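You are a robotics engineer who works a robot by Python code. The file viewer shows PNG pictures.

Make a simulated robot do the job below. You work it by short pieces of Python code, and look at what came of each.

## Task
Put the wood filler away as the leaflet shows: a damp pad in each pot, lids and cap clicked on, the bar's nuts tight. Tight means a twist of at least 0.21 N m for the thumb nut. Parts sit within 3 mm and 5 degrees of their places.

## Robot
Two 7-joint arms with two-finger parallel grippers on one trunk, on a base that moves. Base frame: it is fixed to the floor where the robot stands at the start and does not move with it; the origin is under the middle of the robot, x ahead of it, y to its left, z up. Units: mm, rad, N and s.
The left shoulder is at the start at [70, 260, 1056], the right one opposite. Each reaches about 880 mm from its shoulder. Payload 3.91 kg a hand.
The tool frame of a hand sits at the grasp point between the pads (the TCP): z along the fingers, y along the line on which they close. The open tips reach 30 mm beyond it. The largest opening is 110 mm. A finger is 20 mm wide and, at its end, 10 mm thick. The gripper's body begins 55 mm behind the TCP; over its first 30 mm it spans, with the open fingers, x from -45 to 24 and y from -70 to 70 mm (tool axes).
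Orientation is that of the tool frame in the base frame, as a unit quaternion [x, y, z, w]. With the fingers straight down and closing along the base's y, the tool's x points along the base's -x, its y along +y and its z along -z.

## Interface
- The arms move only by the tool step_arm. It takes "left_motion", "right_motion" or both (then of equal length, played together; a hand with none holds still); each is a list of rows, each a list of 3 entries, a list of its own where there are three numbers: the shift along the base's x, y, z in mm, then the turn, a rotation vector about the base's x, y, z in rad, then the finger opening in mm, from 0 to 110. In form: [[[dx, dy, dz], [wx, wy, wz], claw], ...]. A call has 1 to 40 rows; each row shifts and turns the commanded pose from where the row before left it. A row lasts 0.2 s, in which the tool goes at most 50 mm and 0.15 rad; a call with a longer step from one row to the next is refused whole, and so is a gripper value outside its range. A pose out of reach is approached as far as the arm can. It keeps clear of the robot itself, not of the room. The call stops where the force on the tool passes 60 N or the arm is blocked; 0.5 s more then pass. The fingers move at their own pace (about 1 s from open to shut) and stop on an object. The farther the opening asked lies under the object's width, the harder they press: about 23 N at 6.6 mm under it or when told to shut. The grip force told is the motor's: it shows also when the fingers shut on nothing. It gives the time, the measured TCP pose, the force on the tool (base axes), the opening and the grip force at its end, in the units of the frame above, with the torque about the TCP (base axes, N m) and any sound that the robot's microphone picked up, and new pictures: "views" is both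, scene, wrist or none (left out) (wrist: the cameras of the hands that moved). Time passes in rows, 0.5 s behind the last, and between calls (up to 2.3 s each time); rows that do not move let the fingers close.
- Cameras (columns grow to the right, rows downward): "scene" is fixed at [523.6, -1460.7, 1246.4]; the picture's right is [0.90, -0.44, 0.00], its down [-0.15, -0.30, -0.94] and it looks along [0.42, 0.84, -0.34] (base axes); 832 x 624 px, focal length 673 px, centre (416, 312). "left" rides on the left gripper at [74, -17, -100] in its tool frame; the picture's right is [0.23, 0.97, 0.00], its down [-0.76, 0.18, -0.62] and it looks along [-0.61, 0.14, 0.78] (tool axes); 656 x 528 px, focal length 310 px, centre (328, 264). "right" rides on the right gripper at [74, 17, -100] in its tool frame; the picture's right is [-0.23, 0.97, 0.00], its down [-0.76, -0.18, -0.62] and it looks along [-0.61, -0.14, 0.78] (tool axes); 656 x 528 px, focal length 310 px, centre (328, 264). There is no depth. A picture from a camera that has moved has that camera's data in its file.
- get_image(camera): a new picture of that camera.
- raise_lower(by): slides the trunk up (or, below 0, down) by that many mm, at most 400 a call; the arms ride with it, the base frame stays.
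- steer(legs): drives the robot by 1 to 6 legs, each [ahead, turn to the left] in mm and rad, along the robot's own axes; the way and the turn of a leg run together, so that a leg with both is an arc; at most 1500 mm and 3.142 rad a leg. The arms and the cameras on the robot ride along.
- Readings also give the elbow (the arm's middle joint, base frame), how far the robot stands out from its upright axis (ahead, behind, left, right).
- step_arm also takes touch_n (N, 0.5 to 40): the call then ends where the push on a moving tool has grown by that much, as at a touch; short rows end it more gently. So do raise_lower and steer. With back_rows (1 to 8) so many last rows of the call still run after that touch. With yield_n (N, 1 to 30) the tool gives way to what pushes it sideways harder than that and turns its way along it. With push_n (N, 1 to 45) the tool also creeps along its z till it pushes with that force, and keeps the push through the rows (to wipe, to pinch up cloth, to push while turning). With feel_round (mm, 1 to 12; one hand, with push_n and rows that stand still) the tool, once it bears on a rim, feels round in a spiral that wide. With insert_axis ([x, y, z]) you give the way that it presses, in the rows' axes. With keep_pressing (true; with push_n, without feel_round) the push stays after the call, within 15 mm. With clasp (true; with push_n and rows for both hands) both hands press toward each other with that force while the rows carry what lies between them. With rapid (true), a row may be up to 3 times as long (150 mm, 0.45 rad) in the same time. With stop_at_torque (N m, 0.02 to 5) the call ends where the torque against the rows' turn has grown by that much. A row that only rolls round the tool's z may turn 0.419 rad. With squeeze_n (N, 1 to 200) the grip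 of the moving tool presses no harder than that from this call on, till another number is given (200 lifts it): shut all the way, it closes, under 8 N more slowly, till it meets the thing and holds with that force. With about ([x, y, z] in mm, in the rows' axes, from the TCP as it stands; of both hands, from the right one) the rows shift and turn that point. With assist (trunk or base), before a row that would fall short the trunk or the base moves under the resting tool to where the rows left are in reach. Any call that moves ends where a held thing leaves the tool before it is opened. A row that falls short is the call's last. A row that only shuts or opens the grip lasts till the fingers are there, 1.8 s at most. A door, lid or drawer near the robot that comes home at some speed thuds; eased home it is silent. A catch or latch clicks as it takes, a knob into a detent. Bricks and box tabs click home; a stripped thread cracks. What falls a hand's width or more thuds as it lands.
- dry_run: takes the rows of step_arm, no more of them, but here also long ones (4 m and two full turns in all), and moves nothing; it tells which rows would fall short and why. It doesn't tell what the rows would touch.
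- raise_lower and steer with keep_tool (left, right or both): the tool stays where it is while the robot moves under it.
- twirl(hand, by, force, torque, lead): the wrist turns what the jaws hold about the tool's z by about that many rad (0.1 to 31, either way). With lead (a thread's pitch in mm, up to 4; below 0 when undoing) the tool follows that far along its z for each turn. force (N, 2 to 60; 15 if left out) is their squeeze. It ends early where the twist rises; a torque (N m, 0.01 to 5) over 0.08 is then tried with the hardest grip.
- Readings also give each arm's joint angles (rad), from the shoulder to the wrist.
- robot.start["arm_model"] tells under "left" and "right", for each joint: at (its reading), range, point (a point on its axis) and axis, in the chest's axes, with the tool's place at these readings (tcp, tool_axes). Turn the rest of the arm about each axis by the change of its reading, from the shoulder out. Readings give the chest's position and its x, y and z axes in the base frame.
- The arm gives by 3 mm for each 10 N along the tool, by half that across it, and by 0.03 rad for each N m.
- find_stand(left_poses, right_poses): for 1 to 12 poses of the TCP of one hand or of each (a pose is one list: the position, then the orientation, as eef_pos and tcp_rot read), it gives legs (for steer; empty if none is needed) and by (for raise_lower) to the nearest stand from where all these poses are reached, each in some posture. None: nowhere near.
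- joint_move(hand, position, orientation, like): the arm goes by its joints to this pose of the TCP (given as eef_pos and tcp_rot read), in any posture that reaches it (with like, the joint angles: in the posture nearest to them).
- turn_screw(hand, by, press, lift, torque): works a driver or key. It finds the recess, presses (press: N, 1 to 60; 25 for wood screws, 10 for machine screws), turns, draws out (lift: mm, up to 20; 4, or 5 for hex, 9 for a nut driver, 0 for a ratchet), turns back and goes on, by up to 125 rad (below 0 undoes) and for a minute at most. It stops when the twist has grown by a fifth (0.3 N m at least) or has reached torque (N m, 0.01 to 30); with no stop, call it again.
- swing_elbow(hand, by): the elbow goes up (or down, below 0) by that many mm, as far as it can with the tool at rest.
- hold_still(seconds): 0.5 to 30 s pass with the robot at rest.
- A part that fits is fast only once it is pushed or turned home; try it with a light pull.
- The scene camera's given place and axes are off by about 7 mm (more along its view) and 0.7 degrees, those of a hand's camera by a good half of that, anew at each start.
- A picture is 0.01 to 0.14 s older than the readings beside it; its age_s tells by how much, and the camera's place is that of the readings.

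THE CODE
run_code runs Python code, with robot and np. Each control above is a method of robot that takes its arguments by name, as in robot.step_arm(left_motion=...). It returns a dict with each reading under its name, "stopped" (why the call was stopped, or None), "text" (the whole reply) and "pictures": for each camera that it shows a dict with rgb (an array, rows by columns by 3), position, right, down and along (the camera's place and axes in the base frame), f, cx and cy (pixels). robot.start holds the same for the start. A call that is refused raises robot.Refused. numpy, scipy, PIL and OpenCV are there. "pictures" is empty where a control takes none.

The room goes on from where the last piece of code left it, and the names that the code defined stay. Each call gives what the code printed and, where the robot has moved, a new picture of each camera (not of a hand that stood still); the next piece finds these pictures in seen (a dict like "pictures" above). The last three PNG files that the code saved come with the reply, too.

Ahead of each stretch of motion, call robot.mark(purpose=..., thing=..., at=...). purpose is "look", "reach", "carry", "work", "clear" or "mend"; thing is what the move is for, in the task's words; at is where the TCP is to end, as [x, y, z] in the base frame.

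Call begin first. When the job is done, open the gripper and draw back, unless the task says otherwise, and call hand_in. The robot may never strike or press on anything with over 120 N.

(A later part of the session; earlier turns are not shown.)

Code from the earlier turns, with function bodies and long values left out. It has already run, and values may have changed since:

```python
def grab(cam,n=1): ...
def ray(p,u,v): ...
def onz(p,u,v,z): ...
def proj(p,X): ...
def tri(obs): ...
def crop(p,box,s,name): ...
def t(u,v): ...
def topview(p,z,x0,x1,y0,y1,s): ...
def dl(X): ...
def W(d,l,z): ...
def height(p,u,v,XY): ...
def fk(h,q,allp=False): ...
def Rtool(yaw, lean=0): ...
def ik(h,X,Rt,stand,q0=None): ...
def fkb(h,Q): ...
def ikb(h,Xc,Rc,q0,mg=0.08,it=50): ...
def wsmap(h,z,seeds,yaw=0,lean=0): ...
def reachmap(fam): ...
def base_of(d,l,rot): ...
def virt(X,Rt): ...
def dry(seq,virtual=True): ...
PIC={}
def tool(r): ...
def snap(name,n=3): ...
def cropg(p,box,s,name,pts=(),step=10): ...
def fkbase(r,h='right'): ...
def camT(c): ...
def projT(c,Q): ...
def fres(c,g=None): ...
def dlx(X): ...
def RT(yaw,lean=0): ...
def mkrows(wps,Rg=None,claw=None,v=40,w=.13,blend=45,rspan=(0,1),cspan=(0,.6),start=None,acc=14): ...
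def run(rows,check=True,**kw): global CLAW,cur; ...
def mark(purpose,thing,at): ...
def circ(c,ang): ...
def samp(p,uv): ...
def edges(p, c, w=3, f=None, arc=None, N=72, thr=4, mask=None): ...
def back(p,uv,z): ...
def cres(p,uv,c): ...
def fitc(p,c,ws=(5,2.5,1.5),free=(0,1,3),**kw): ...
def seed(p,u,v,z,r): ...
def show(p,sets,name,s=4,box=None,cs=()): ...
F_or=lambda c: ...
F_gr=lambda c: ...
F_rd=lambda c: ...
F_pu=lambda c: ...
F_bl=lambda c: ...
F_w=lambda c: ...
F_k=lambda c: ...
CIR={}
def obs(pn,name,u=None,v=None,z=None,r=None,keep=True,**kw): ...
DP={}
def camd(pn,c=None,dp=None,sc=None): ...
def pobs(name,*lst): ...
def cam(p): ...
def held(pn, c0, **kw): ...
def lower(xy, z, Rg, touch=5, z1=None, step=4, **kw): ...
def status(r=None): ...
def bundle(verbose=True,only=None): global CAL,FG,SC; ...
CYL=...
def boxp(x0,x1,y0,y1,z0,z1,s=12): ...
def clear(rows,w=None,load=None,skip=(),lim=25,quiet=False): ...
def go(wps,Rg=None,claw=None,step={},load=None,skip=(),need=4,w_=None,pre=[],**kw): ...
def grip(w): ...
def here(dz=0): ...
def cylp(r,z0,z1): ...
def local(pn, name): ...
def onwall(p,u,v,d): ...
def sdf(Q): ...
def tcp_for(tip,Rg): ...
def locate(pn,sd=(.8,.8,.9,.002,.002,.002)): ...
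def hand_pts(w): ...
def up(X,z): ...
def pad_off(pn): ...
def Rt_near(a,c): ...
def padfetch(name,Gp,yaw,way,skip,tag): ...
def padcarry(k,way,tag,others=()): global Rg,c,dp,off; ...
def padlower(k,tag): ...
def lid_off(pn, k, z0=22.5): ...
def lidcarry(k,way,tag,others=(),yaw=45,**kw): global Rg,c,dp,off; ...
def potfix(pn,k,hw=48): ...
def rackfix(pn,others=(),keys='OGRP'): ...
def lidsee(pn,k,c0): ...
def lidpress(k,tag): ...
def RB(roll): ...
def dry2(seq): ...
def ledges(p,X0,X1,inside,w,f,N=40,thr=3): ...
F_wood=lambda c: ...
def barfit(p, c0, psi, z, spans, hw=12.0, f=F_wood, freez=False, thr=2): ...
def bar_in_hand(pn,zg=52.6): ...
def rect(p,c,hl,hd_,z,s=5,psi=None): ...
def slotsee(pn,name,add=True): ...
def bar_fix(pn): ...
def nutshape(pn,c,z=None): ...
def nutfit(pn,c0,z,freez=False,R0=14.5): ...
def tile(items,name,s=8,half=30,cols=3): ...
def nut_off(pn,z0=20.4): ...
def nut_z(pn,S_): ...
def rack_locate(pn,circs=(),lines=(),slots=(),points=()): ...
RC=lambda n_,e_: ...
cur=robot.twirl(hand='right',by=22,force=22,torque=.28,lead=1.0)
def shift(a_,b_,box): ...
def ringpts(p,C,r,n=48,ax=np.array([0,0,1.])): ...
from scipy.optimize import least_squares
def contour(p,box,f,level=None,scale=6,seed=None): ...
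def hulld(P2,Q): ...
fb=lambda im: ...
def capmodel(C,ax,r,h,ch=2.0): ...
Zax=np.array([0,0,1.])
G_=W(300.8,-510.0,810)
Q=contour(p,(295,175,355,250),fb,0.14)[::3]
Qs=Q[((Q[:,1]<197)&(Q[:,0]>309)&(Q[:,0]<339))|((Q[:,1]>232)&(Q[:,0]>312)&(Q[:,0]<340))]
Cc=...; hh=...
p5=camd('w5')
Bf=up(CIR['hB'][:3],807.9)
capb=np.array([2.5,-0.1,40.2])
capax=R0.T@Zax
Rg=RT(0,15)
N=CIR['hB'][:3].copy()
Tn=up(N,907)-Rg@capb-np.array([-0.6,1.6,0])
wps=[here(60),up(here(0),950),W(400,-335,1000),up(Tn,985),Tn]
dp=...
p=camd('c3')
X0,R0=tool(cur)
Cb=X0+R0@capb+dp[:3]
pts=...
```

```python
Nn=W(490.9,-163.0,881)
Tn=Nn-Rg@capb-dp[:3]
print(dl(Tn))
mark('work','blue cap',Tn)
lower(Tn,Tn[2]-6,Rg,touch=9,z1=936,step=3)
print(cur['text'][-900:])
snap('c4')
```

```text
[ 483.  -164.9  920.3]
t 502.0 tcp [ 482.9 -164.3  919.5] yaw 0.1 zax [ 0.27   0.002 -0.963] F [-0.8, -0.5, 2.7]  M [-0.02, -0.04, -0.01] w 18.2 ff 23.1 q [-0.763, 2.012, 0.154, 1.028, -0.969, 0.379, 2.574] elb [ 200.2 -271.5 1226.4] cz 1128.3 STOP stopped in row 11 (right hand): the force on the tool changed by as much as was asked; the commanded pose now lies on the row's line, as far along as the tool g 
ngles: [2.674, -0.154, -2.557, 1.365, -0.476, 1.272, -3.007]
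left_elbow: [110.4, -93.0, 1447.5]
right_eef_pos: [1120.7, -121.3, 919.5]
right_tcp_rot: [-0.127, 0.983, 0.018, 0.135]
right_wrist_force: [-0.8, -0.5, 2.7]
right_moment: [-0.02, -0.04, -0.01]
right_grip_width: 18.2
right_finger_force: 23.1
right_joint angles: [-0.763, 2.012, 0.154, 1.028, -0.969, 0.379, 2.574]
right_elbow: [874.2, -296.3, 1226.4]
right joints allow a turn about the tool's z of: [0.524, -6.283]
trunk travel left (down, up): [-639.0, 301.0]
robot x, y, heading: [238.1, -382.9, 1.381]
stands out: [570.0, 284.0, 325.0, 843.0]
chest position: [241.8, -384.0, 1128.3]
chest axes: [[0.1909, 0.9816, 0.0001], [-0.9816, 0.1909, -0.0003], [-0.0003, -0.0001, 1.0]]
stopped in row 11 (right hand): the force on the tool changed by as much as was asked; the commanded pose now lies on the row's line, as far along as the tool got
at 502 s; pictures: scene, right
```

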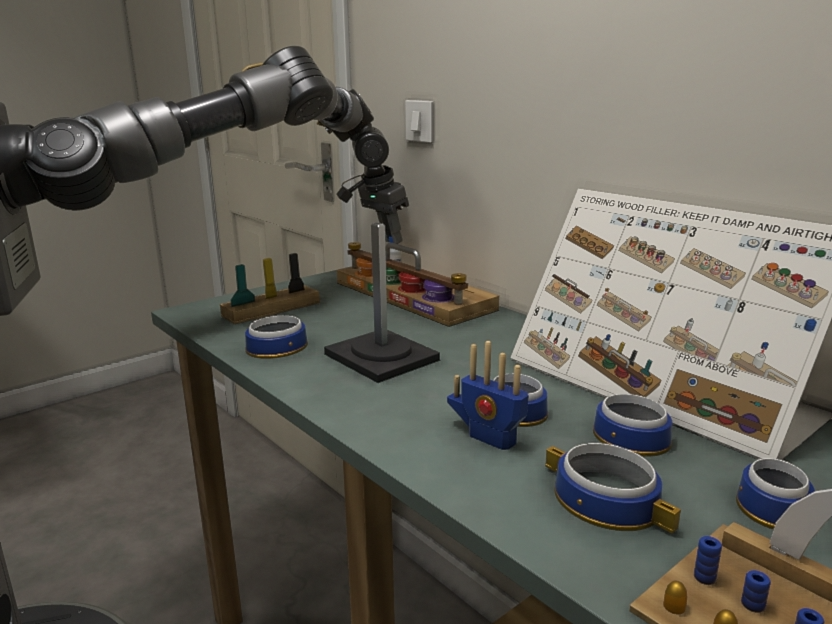

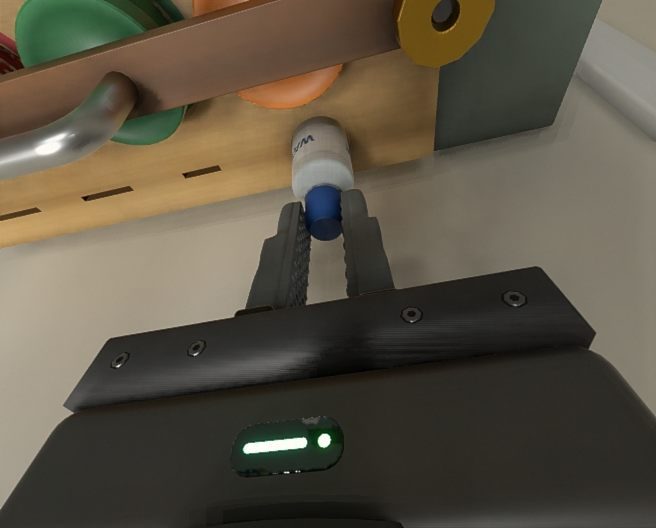

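```python
print(cur['text'][:700]); print([ (k,cur[k]) for k in cur if 'hear' in k or 'sound' in k])
dp,uv=rack_locate('c4',circs=[(CIR['hB'],dict(f=F_k,arc=('near',50)))],lines=[(95.89,-90,80,'n'),(184.7,30,90,'e')],slots=['slot1','slot2'])
p=camd('c4'); X0,R0=tool(cur)
Cb=X0+R0@capb+dp[:3]
print('cap bottom',dl(Cb),R0@capax)
pts=np.vstack([ringpts(p,up(Nn,881),10.4),capmodel(Cb,R0@capax,9.8,20.5)])
cropg(p,(285,150,365,250),10,'c4c.png',pts)
cropg(p,(285,150,365,250),10,'c4d.png',np.zeros((1,2)))
```

```text
t: 502.0
left_eef_pos: [300.4, 138.6, 1205.2]
left_tcp_rot: [-0.638, 0.77, 0.0, 0.0]
left_wrist_force: [0.3, 0.2, 1.2]
left_moment: [0.01, -0.02, 0.0]
left_grip_width: 110.1
left_finger_force: 0.1
left_joint angles: [2.674, -0.154, -2.557, 1.365, -0.476, 1.272, -3.007]
left_elbow: [110.4, -93.0, 1447.5]
right_eef_pos: [1120.7, -121.3, 919.5]
right_tcp_rot: [-0.127, 0.983, 0.018, 0.135]
right_wrist_force: [-0.8, -0.5, 2.7]
right_moment: [-0.02, -0.04, -0.01]
right_grip_width: 18.2
right_finger_force: 23.1
right_joint angles: [-0.763, 2.012, 0.154, 1.028, -0.969, 0.379, 2.574]
right_elbow: [874.2, -296.3, 1226.4]
right joints allow a turn about the tool's z of: [0.524, -6.283]
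trunk travel lef
[]
dp [-0.1   0.88  0.66 -0.52  0.19 -0.51] cost 4.2 [19, 40, 32] 2
cap bottom [ 491.2 -163.5  880.8] [-0.01633902 -0.00510951  0.99985345]
at 502 s; pictures: c4c.png, c4d.png
```

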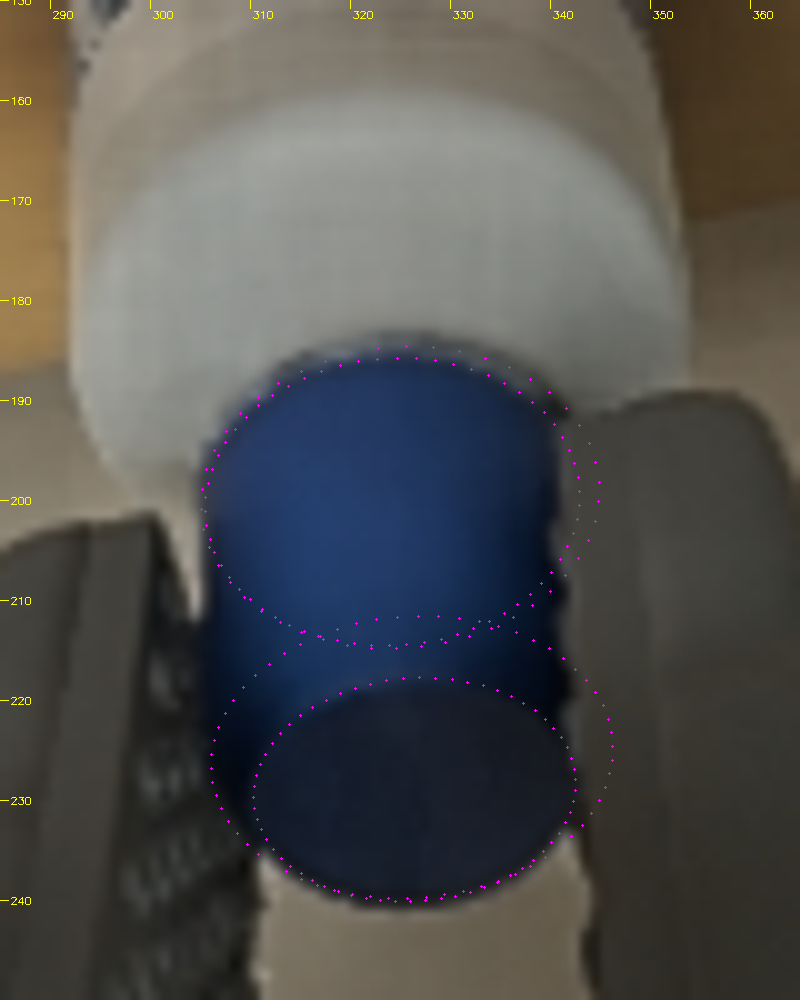

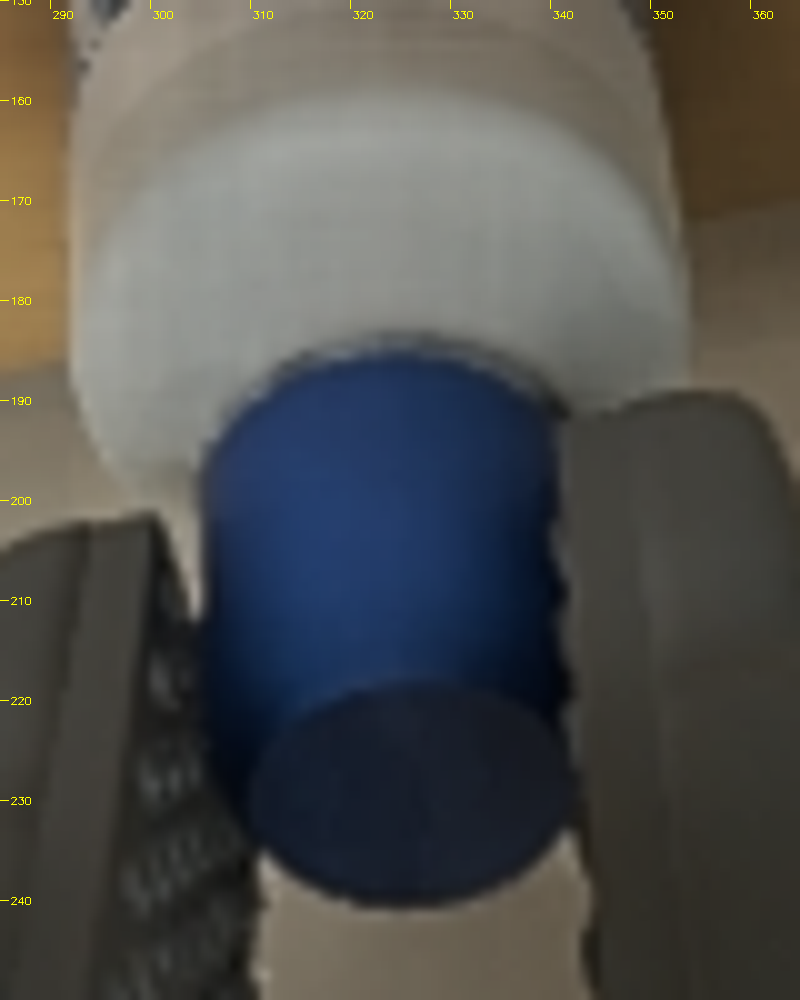

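```python
mark('work','blue cap',here(-1))
run([[[0,0,0],[0,0,0],0]]*6,check=False,push_n=20,insert_axis=[0,0,-1])
print([l for l in cur['text'].split('\n') if not l.startswith('left') ])
snap('c5')
p=camd('c5')
cropg(p,(285,150,365,250),10,'c5d.png',np.zeros((1,2)))
```

```text
t 503.6 tcp [ 483.3 -165.6  916.6] yaw 0.1 zax [ 0.274 -0.001 -0.962] F [2.0, -0.2, 18.4] [1.94, -0.07, 14.59] M [0.06, -0.2, 0.02] w 18.9 ff 23.1 q [-0.787, 2.014, 0.161, 1.021, -0.955, 0.379, 2.58] elb [ 200.9 -266.1 1223.5] cz 1127.8  ['heard: snap']
['t: 503.6', 'right_eef_pos: [1121.4, -122.4, 916.6]', 'right_tcp_rot: [-0.127, 0.982, 0.017, 0.137]', 'right_wrist_force: [2.0, -0.2, 18.4]', 'right_mean force: [1.94, -0.07, 14.59]', 'right_moment: [0.06, -0.2, 0.02]', 'right_grip_width: 18.9', 'right_finger_force: 23.1', 'right_joint angles: [-0.787, 2.014, 0.161, 1.021, -0.955, 0.379, 2.58]', 'right_elbow: [873.5, -290.9, 1223.5]', "right joints allow a turn about the tool's z of: [0.524, -6.283]", 'trunk travel left (down, up): [-639.0, 301.0]', 'robot x, y, heading: [238.1, -382.9, 1.381]', 'stands out: [568.0, 284.0, 327.0, 842.0]', 'chest position: [241.5, -385.4, 1127.8]', 'chest axes: [[0.191, 0.9816, 0.0012], [-0.9816, 0.191, -0.0021], [-0.0023, -0.0008, 1.0]]', 'heard: snap']
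at 504 s; pictures: scene, c5d.png
```

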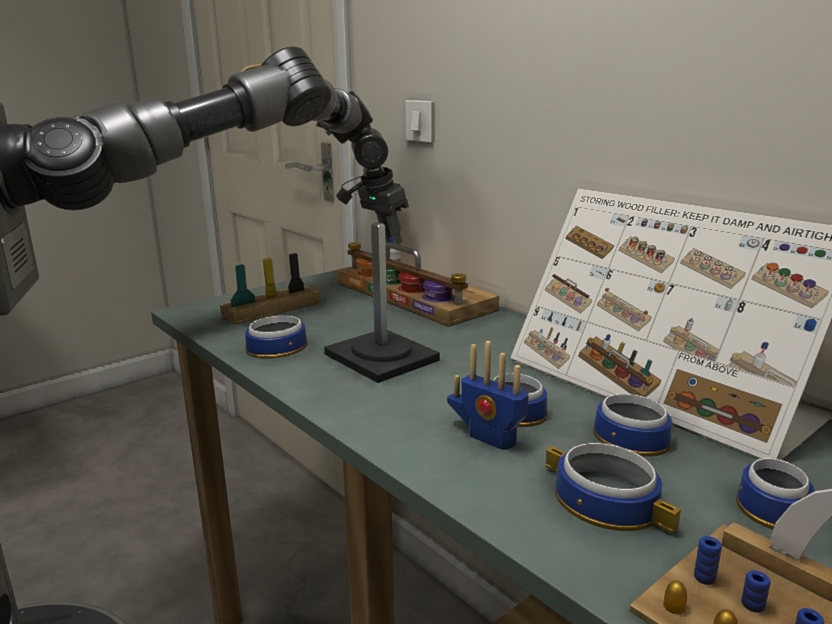

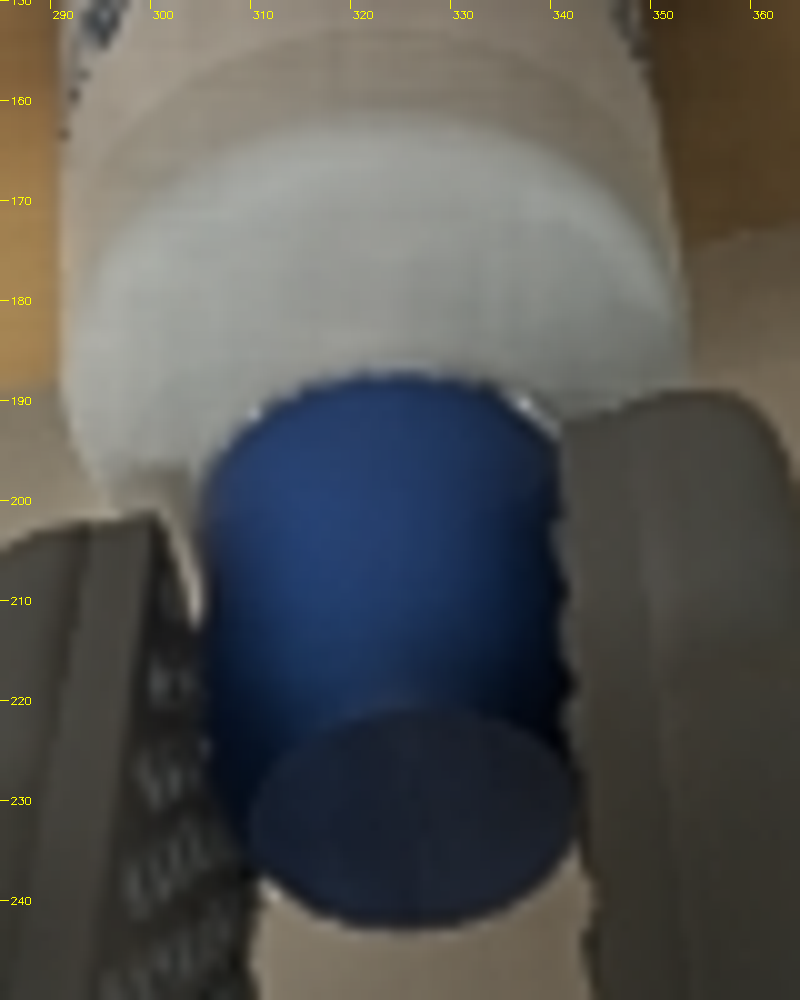

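```python
mark('clear','blue cap',here(6))
run([[[0,0,5.5],[0,0,0],0],[[0,0,0],[0,0,0],36]],check=False)
CLAW=36
snap('c6')
CYL['bottle']=(491,-163,17,902)
good=[]
for n in PIC:
    try:
        p=camd(n)
    except Exception as e:
        continue
    out=[]
    for X_ in [W(122,-150,870),W(181,-154,870),W(239,-155,870)]:
        z=(X_-p['position'])@p['along']
        uv=proj(p,X_)
        if z>0 and 0<uv[0]<p['rgb'].shape[1] and 0<uv[1]<min(p['rgb'].shape[0],300): out.append((uv.round().tolist(),round(z)))
    if out: print(n,dl(p['position']),out); good.append(n)
```

```text
t 504.6 tcp [ 483.7 -165.3  912.8] yaw 0.1 zax [ 0.261 -0.003 -0.965] F [0.2, -0.5, -0.1]  M [0.0, 0.04, 0.0] w 35.6 ff 0.1 q [-0.789, 2.012, 0.161, 1.019, -0.958, 0.389, 2.576] elb [ 197.2 -267.6 1224.3] cz 1129.0  
g1 [ 168.3  -80.1 1052.3] [([123.0, 68.0], 155)]
S [ -436.8 -1306.8  1248.1] [([241.0, 282.0], 1295), ([270.0, 276.0], 1329), ([295.0, 270.0], 1364)]
g2 [156.4 -94.1 966.6] [([33.0, 168.0], 100)]
g3 [156.6 -93.4 965.9] [([28.0, 167.0], 99)]
r1 [ 146.6 -395.3 1033.9] [([587.0, 291.0], 225)]
b3 [ 402.6 -351.4 1061.7] [([589.0, 261.0], 245)]
b4 [ 398.9 -351.  1032. ] [([613.0, 290.0], 221)]
na3 [ 456.6 -179.8 1040.9] [([649.0, 278.0], 226), ([599.0, 247.0], 209)]
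na4 [ 456.9 -179.3 1023.6] [([620.0, 259.0], 195)]
at 505 s; pictures: scene, right
```

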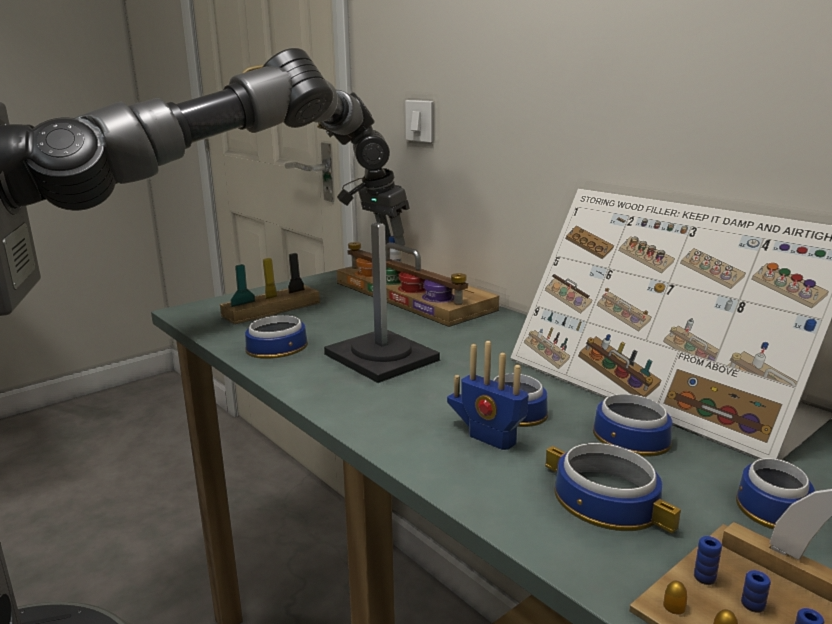

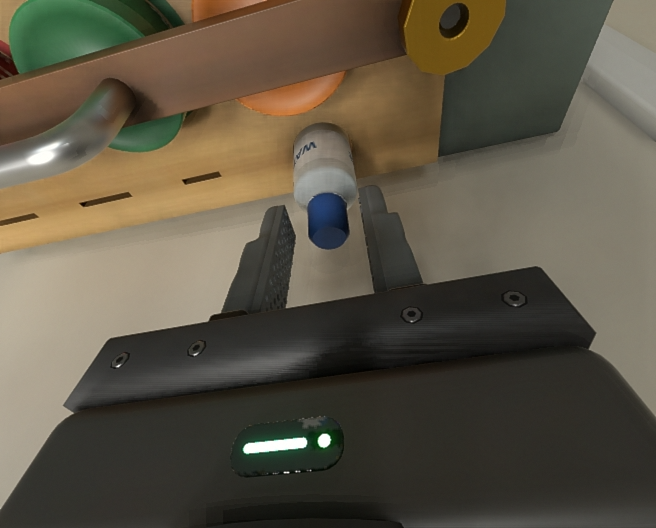

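```python
from PIL import Image
def im(n): return Image.fromarray(np.clip(PIC[n].get('avg',PIC[n]['rgb']),0,255).astype(np.uint8))
Wd=Image.new('RGB',(1312,1056))
for i,n in enumerate(['g1','g2','r1','na3']): Wd.paste(im(n),((i%2)*656,(i//2)*528))
Wd.save('old.png')
ps=grab('scene',8)
print(type(ps), ps.keys() if isinstance(ps,dict) else ps.shape)
a=ps.get('avg',ps['rgb']) if isinstance(ps,dict) else ps
I=Image.fromarray(np.clip(a,0,255).astype(np.uint8))
I.crop((210,240,330,335)).resize((1200,950),Image.BICUBIC).save('sp.png')
I.crop((505,290,800,460)).resize((1475,850),Image.BICUBIC).save('lf.png')
```

```text
<class 'dict'> dict_keys(['position', 'right', 'down', 'along', 'f', 'cx', 'cy', 'age_s', 'rgb', 'avg'])
at 505 s; pictures: old.png, sp.png, lf.png
```

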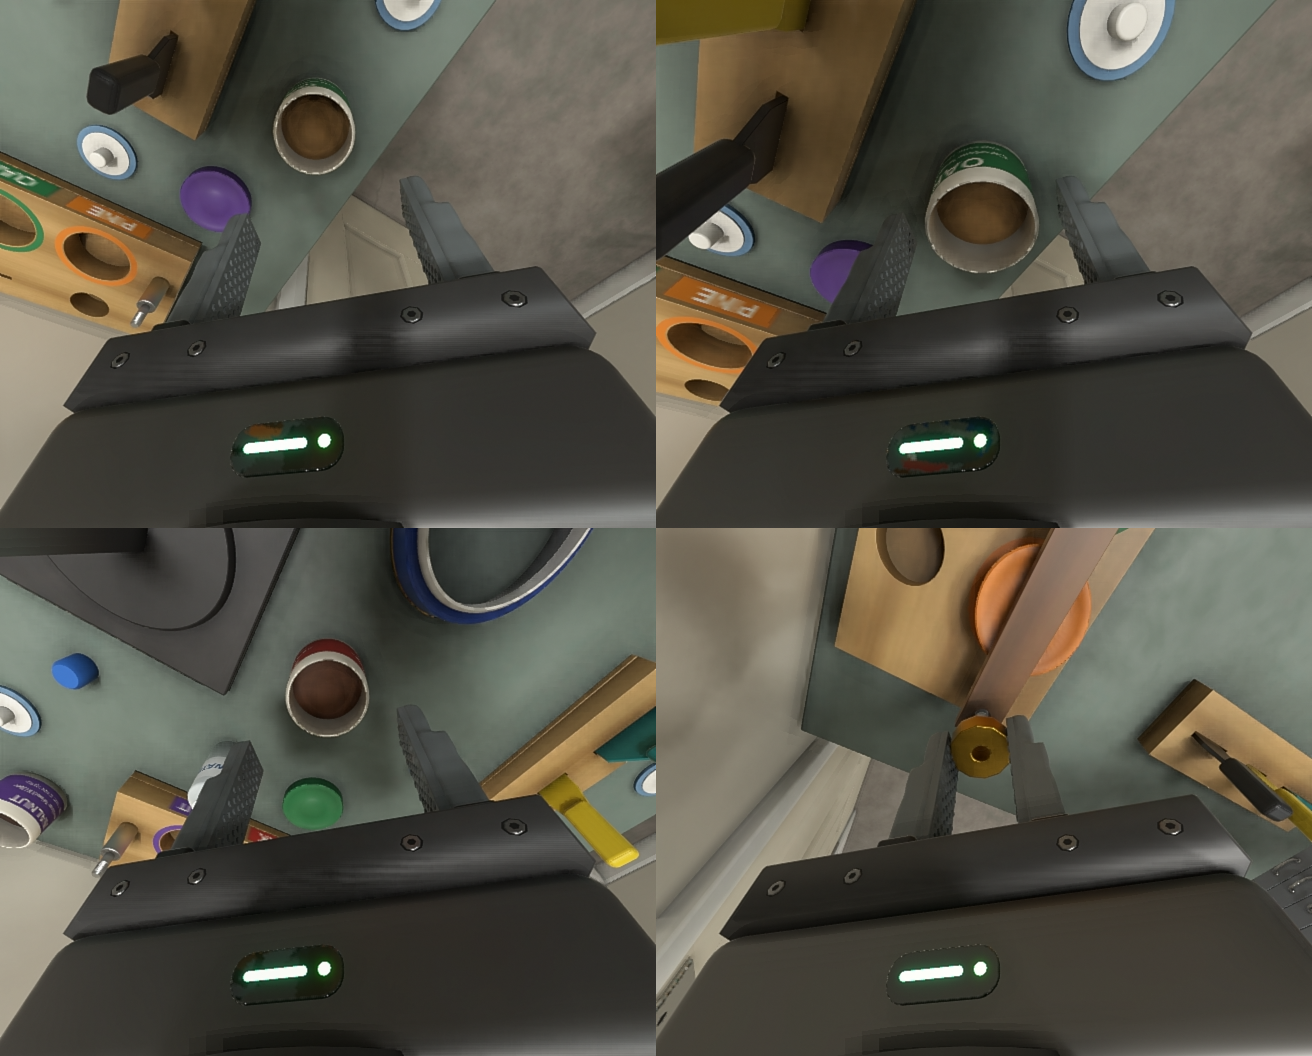

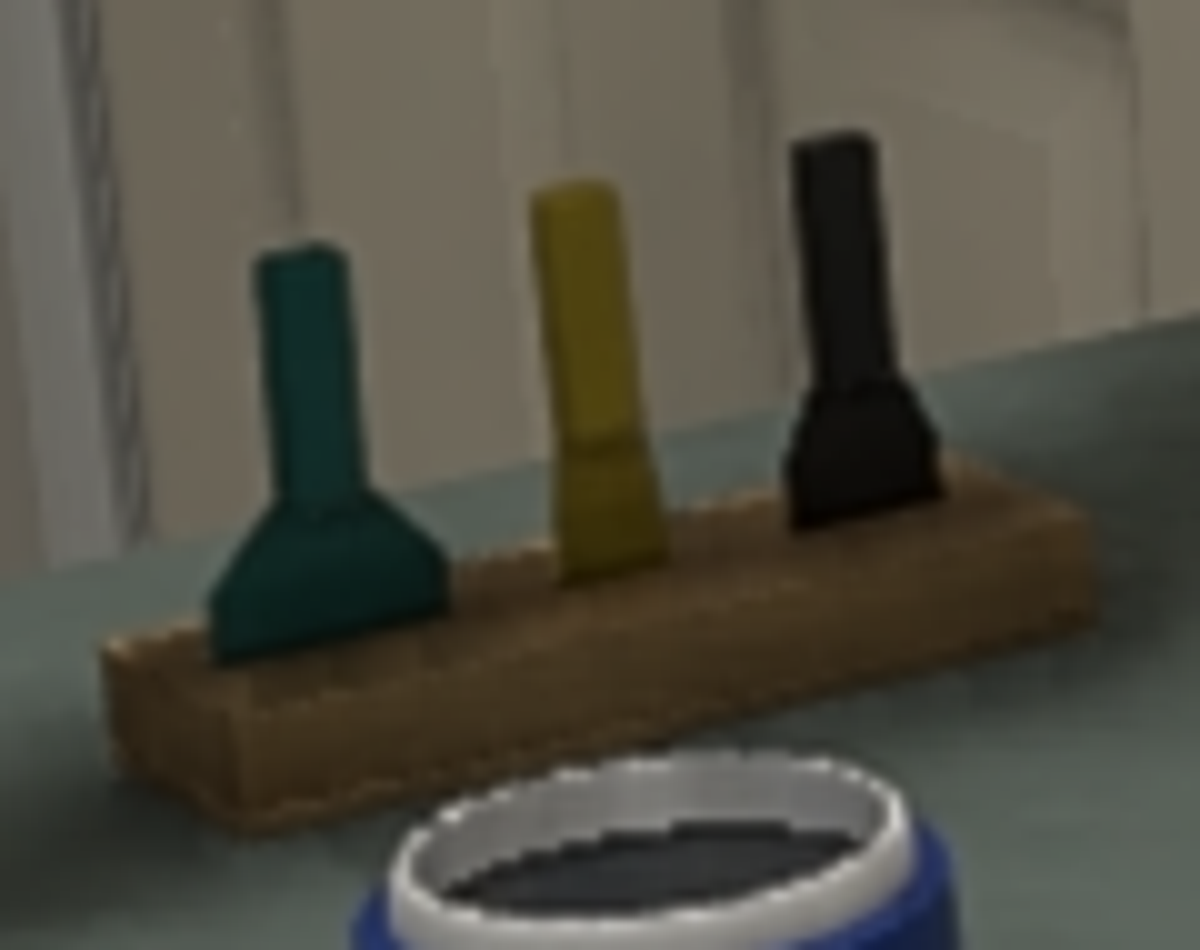

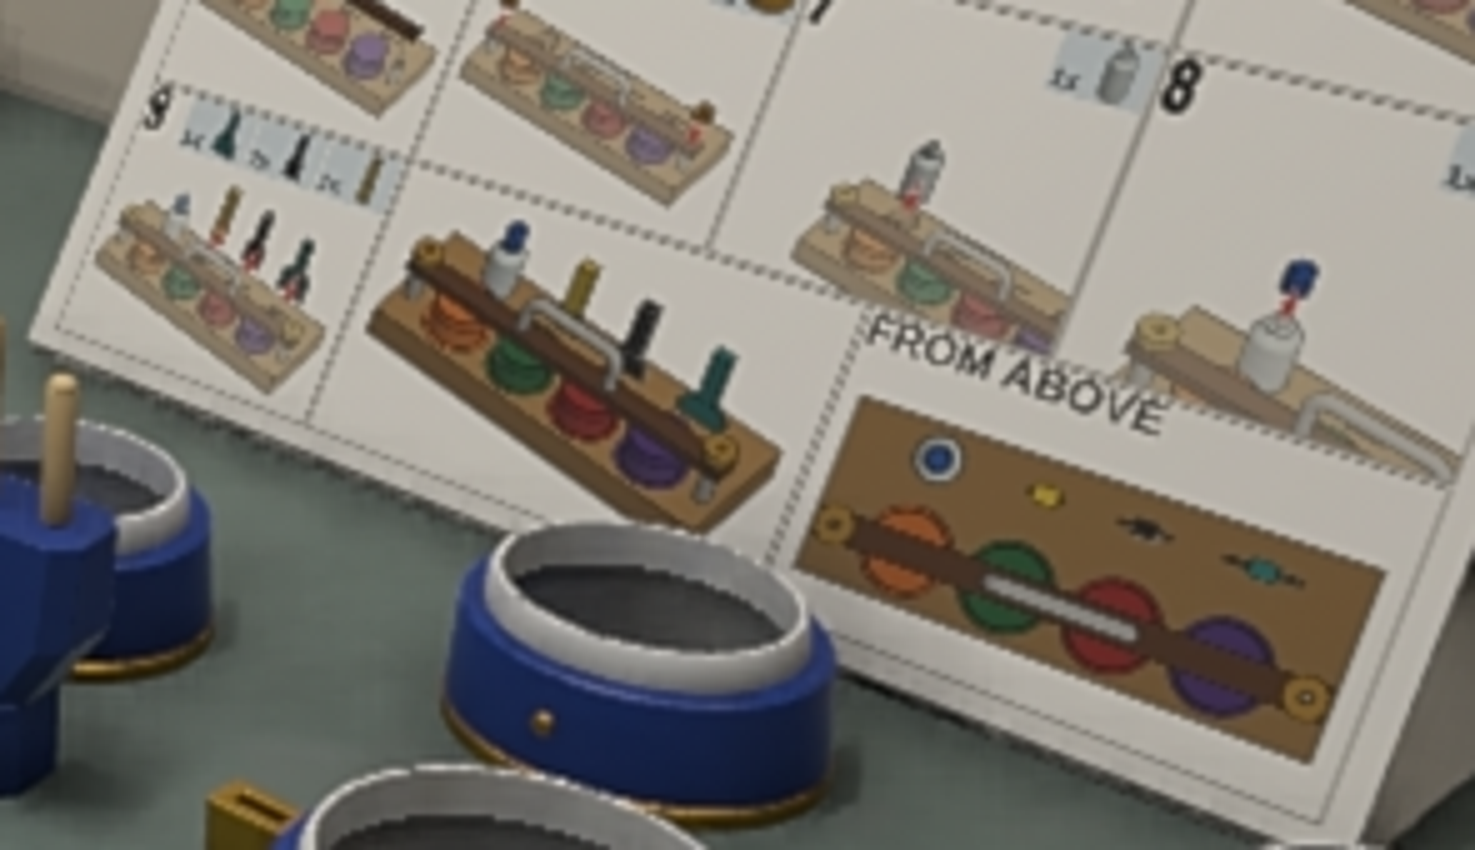

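```python
Rg=RT(90,15)
Gk=W(239,-155,880)
Tk=Gk-Rg@np.array([0,0,14.])
print(dl(Tk))
mark('reach','black spreader',Tk)
wps=[here(42),W(440,-165,975),W(290,-160,975),up(Tk,952)]
go(wps,Rg,claw=32,skip=['bottle'],rspan=(0.25,1.0),cspan=(0.4,0.9))
snap('k1')
```

```text
[ 239.  -158.6  893.5]
clear {('fing', 'black'): 20, ('body', 'wall'): 23} q end [ 0.55  1.96 -0.66  2.04 -1.08  0.29  1.48] elb [ 136.9 -441.4 1248.1]
t 508.6 tcp [ 238.  -158.7  951.6] yaw 89.7 zax [ 0.002  0.261 -0.965] F [0.3, -0.3, -0.4]  M [0.01, -0.02, 0.0] w 32.4 ff 0.1 q [0.483, 1.995, -0.653, 2.049, -1.009, 0.304, 1.491] elb [ 130.6 -436.9 1263.9] cz 1129.5
at 509 s; pictures: scene, right
```

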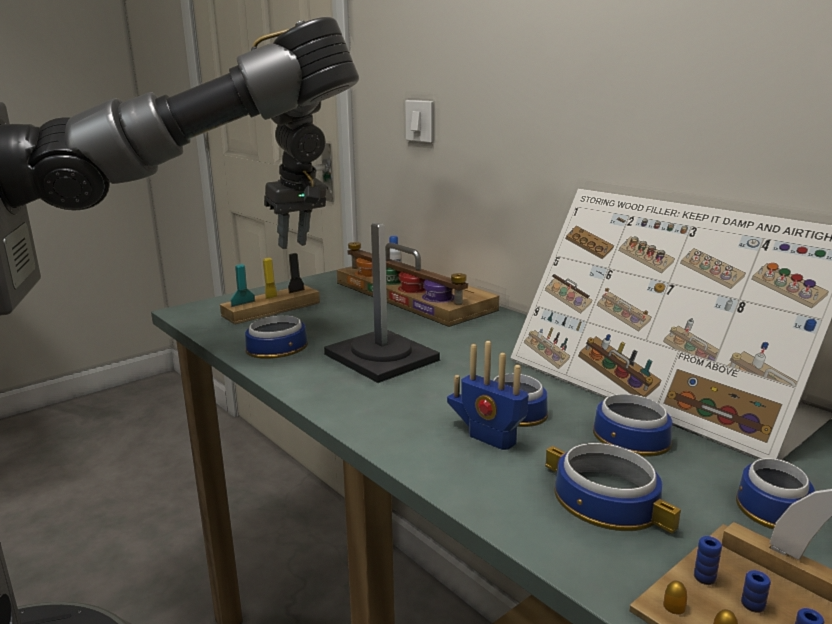

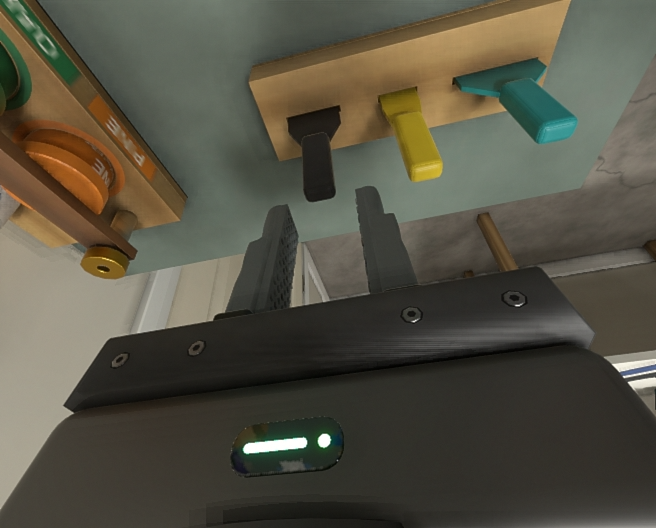

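```python
def crg(n,box,scale,file,pts=None,gamma=0.6):
    p=dict(camd(n)); a=PIC[n].get('avg',PIC[n]['rgb']).astype(float)
    p['rgb']=(255*(np.clip(a,0,255)/255)**gamma).astype(np.uint8); p['avg']=p['rgb'].astype(float)
    cropg(p,box,scale,file,np.zeros((1,2)) if pts is None else pts)
crg('k1',(240,50,370,215),7,'a.png')
crg('k1',(365,0,590,190),6,'b.png')
crg('g1',(75,0,260,150),7,'c.png')
```

```text
at 509 s; pictures: a.png, b.png, c.png
```

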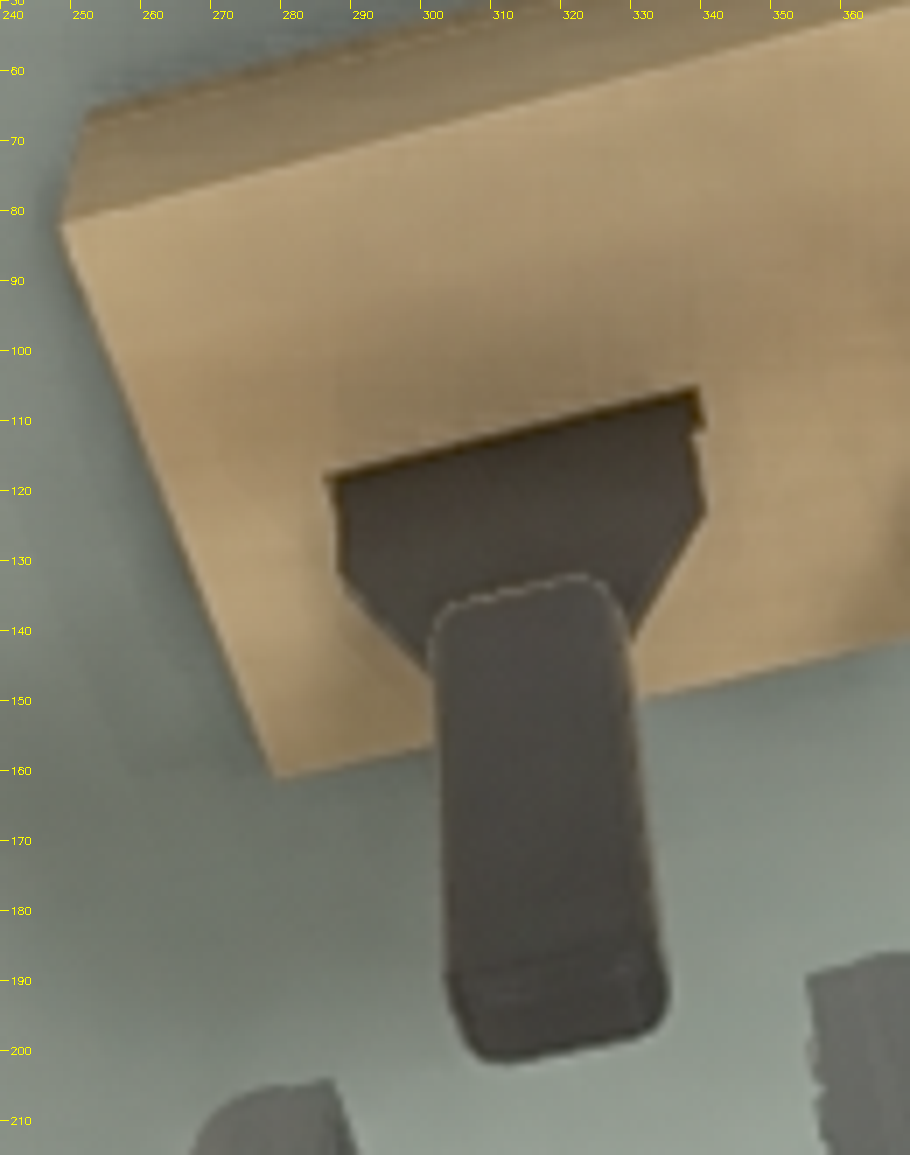

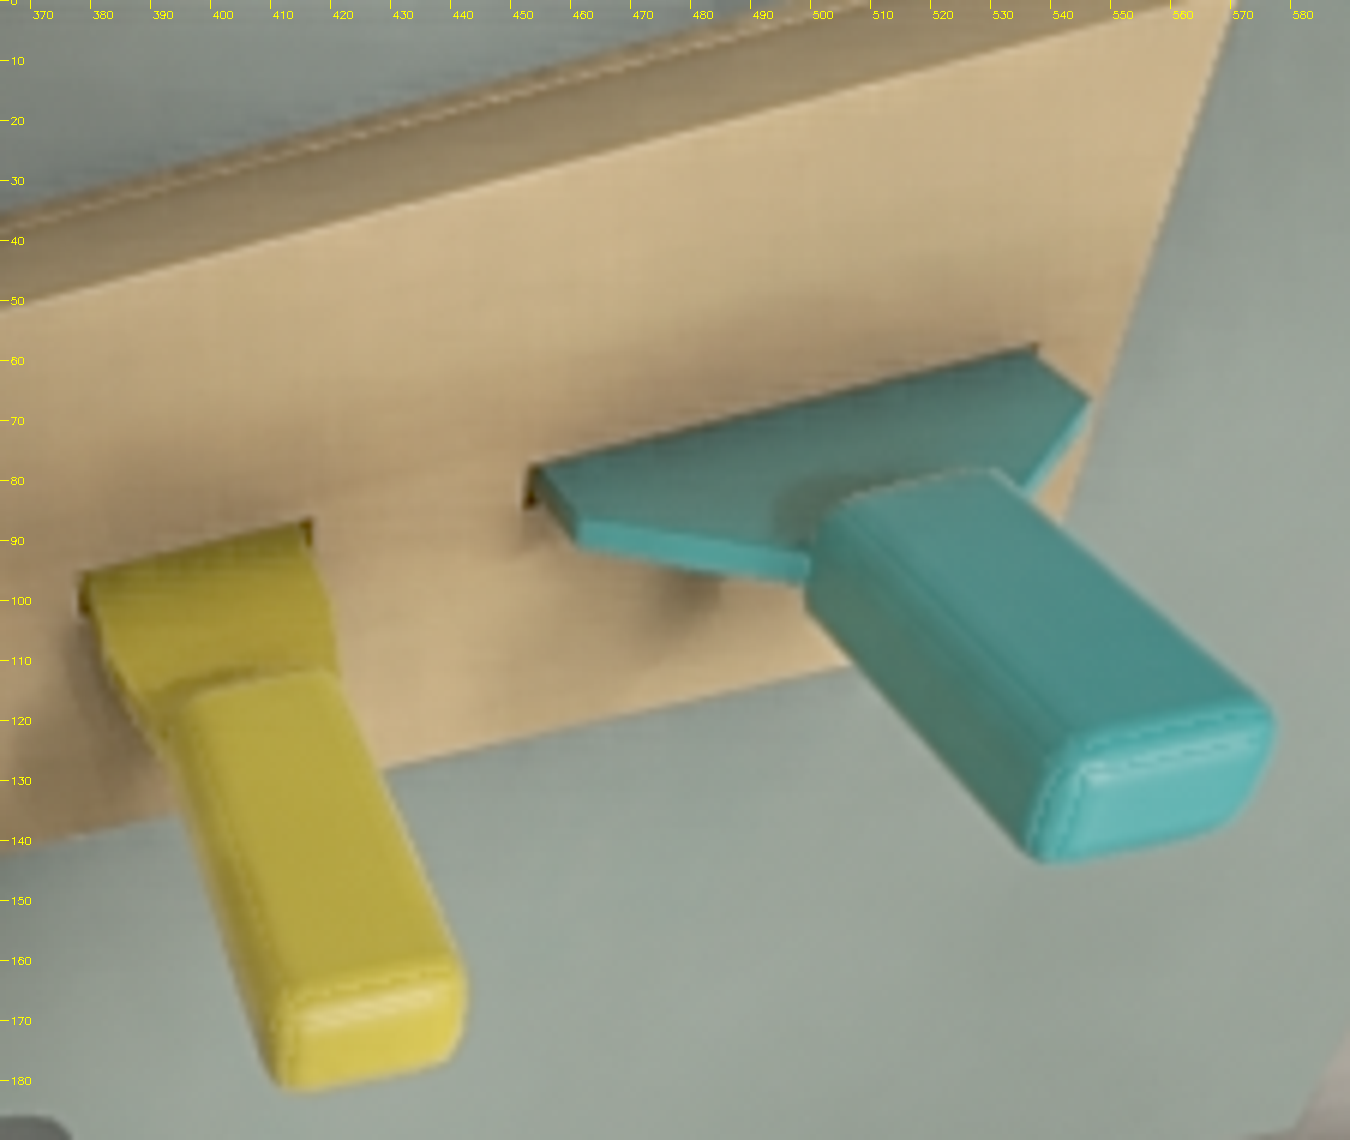

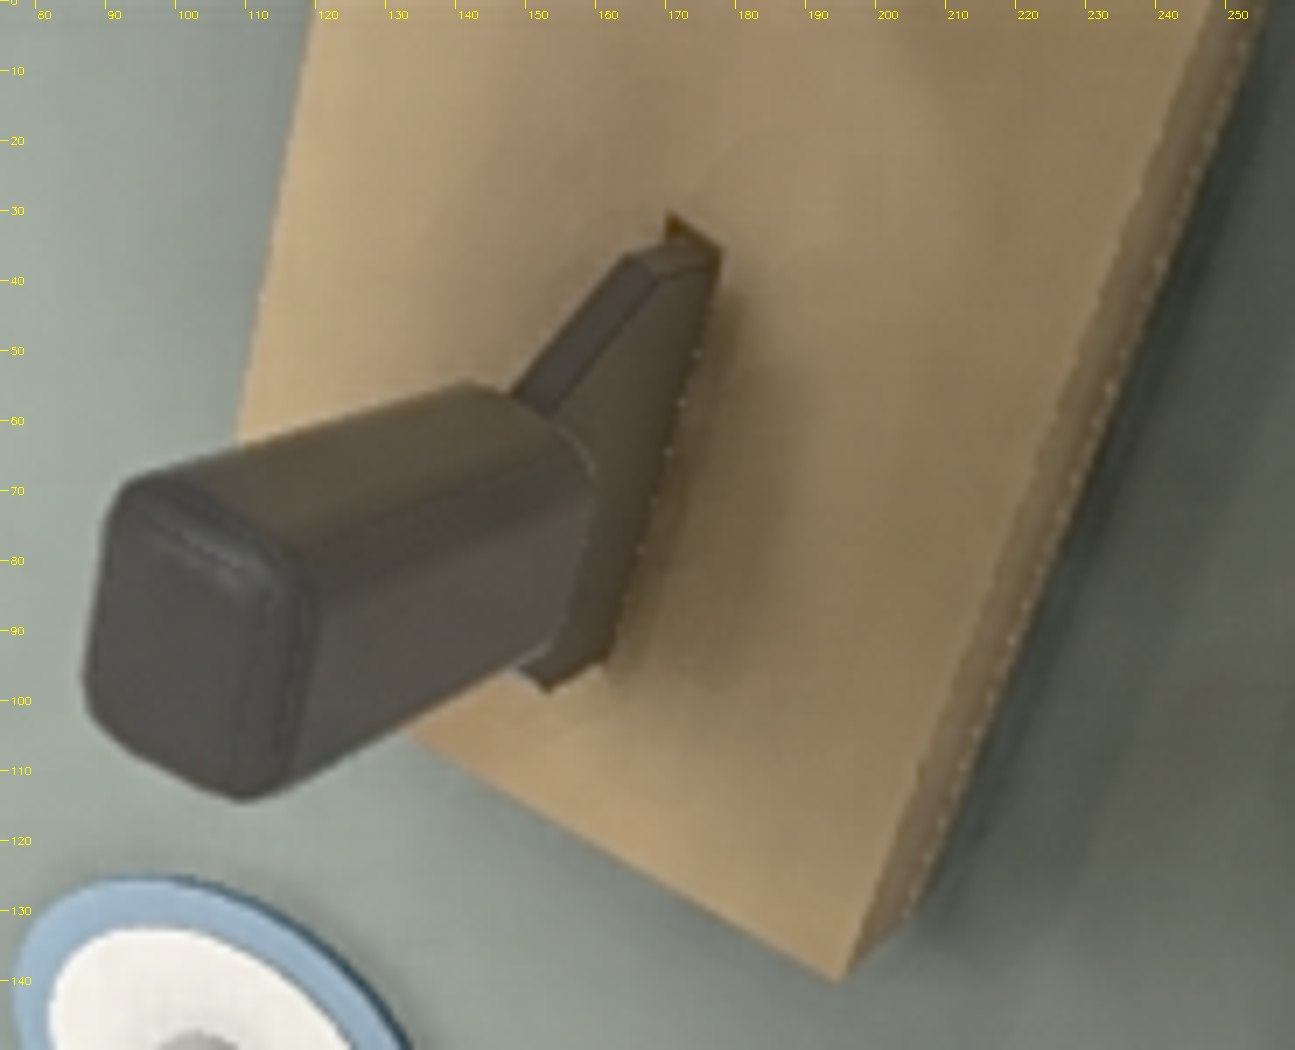

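```python
def tri2(obs_):
    A_=np.zeros((3,3));b_=np.zeros(3);rays=[]
    for n,uv in obs_:
        p=camd(n); r=np.array(p['along'])+(uv[0]-p['cx'])/p['f']*np.array(p['right'])+(uv[1]-p['cy'])/p['f']*np.array(p['down']); r/=np.linalg.norm(r)
        M_=np.eye(3)-np.outer(r,r); A_+=M_; b_+=M_@p['position']; rays.append((M_,p['position']))
    X_=np.linalg.solve(A_,b_)
    return X_,[round(float(np.linalg.norm(M_@(X_-o))),2) for M_,o in rays]
for nm,o in [('corner',[('k1',(279.3,161.2)),('g1',(194.7,140.3))]),('slot near',[('k1',(339.5,105.0)),('g1',(170.4,30))]),('slot far',[('k1',(340.7,111.2)),('g1',(178.3,35.4))])]:
    X_,e=tri2(o); print(nm,dl(X_),e)
p=camd('k1')
bz=lambda uv,z:back(p,np.array([uv]),z)[0]
c0=bz((253,65.3),797.3); print('bottom corner',dl(c0))
for z in [819,821,823,825]:
    print(z,[dl(bz(uv,z))[:2].tolist() for uv in [(248.6,82.3),(279.3,161.2),(286.3,117.8),(339.5,105.0),(340.7,111.2),(378.2,95.3),(417,86.2),(378.2,102.3),(452.8,77.5),(538,57),(452.3,84.8)]])
print('g1' in DP, 'k1' in DP, [n for n in ['g1','g2','g3','na3','na4','r1','b3','b4'] if n in DP])
crg('g2',(0,0,260,260),5,'a.png')
crg('na3',(470,140,656,320),7,'b.png')
```

```text
corner [ 276.2 -122.8  824.8] [0.09, 0.09]
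slot near [ 221.8 -153.6  825.2] [0.2, 0.2]
slot far [ 221.9 -149.1  825. ] [0.14, 0.14]
Traceback (most recent call last):
  File "code127", line 12, in <module>
    c0=bz((253,65.3),797.3); print('bottom corner',dl(c0))
                                                   ~~^^^^
  File "code4", line 3, in dl
    def dl(X): X=np.asarray(X,float); return np.round([ (X[:2]-O)@A,(X[:2]-O)@B]+list(X[2:]),1)
                                                         ~~~~~^~
ValueError: operands could not be broadcast together with shapes (1,3) (2,)
at 509 s; pictures: none, as the robot has not moved
```

```python
bz=lambda p,uv,z:np.ravel(back(p,np.array([uv],float),z))
print('bottom corner',dl(bz(p,(253,65.3),797.3)))
for z in [823,825]:
    print(z,[dl(bz(p,uv,z))[:2].tolist() for uv in [(248.6,82.3),(279.3,161.2),(286.3,117.8),(339.5,105.0),(340.7,111.2),(378.2,95.3),(417,86.2),(378.2,102.3),(452.8,77.5),(538,57),(452.3,84.8)]])
print([n for n in ['k1','g1','g2','g3','na3','na4','r1','b3','b4'] if n in DP])
crg('g2',(0,0,260,260),5,'a.png')
crg('na3',(470,140,656,320),7,'b.png')
```

```text
Traceback (most recent call last):
  File "code128", line 2, in <module>
    print('bottom corner',dl(bz(p,(253,65.3),797.3)))
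                             ~~^^^^^^^^^^^^^^^^^^^^
  File "code128", line 1, in <lambda>
    bz=lambda p,uv,z:np.ravel(back(p,np.array([uv],float),z))
                     ~~~~~~~~^^^^^^^^^^^^^^^^^^^^^^^^^^^^^^^^
ValueError: setting an array element with a sequence. The requested array has an inhomogeneous shape after 2 dimensions. The detected shape was (2, 1) + inhomogeneous part.
at 509 s; pictures: none, as the robot has not moved
```

```python
bz=lambda p,uv,z:back(p,np.array([uv],float),z)[0][0]
print('bottom corner',dl(bz(p,(253,65.3),797.3)))
for z in [823,825]:
    print(z,[dl(bz(p,uv,z))[:2].tolist() for uv in [(248.6,82.3),(279.3,161.2),(286.3,117.8),(339.5,105.0),(340.7,111.2),(378.2,95.3),(417,86.2),(378.2,102.3),(452.8,77.5),(538,57),(452.3,84.8)]])
print([n for n in ['k1','g1','g2','g3','na3','na4','r1','b3','b4'] if n in DP])
crg('g2',(0,0,260,260),5,'a.png')
crg('na3',(470,140,656,320),7,'b.png')
```

```text
bottom corner [ 274.5 -181.2  797.3]
823 [[275.1, -181.3], [276.7, -121.6], [259.8, -153.3], [222.0, -152.4], [222.1, -148.0], [195.5, -152.1], [169.9, -151.3], [196.0, -147.4], [146.9, -150.9], [94.8, -149.6], [146.8, -146.2]]
825 [[274.6, -182.1], [276.2, -122.9], [259.5, -154.3], [222.0, -153.5], [222.0, -149.1], [195.8, -153.1], [170.3, -152.4], [196.2, -148.5], [147.6, -151.9], [96.0, -150.7], [147.5, -147.3]]
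['g1', 'g2', 'na3', 'na4', 'r1', 'b3']
at 509 s; pictures: a.png, b.png
```

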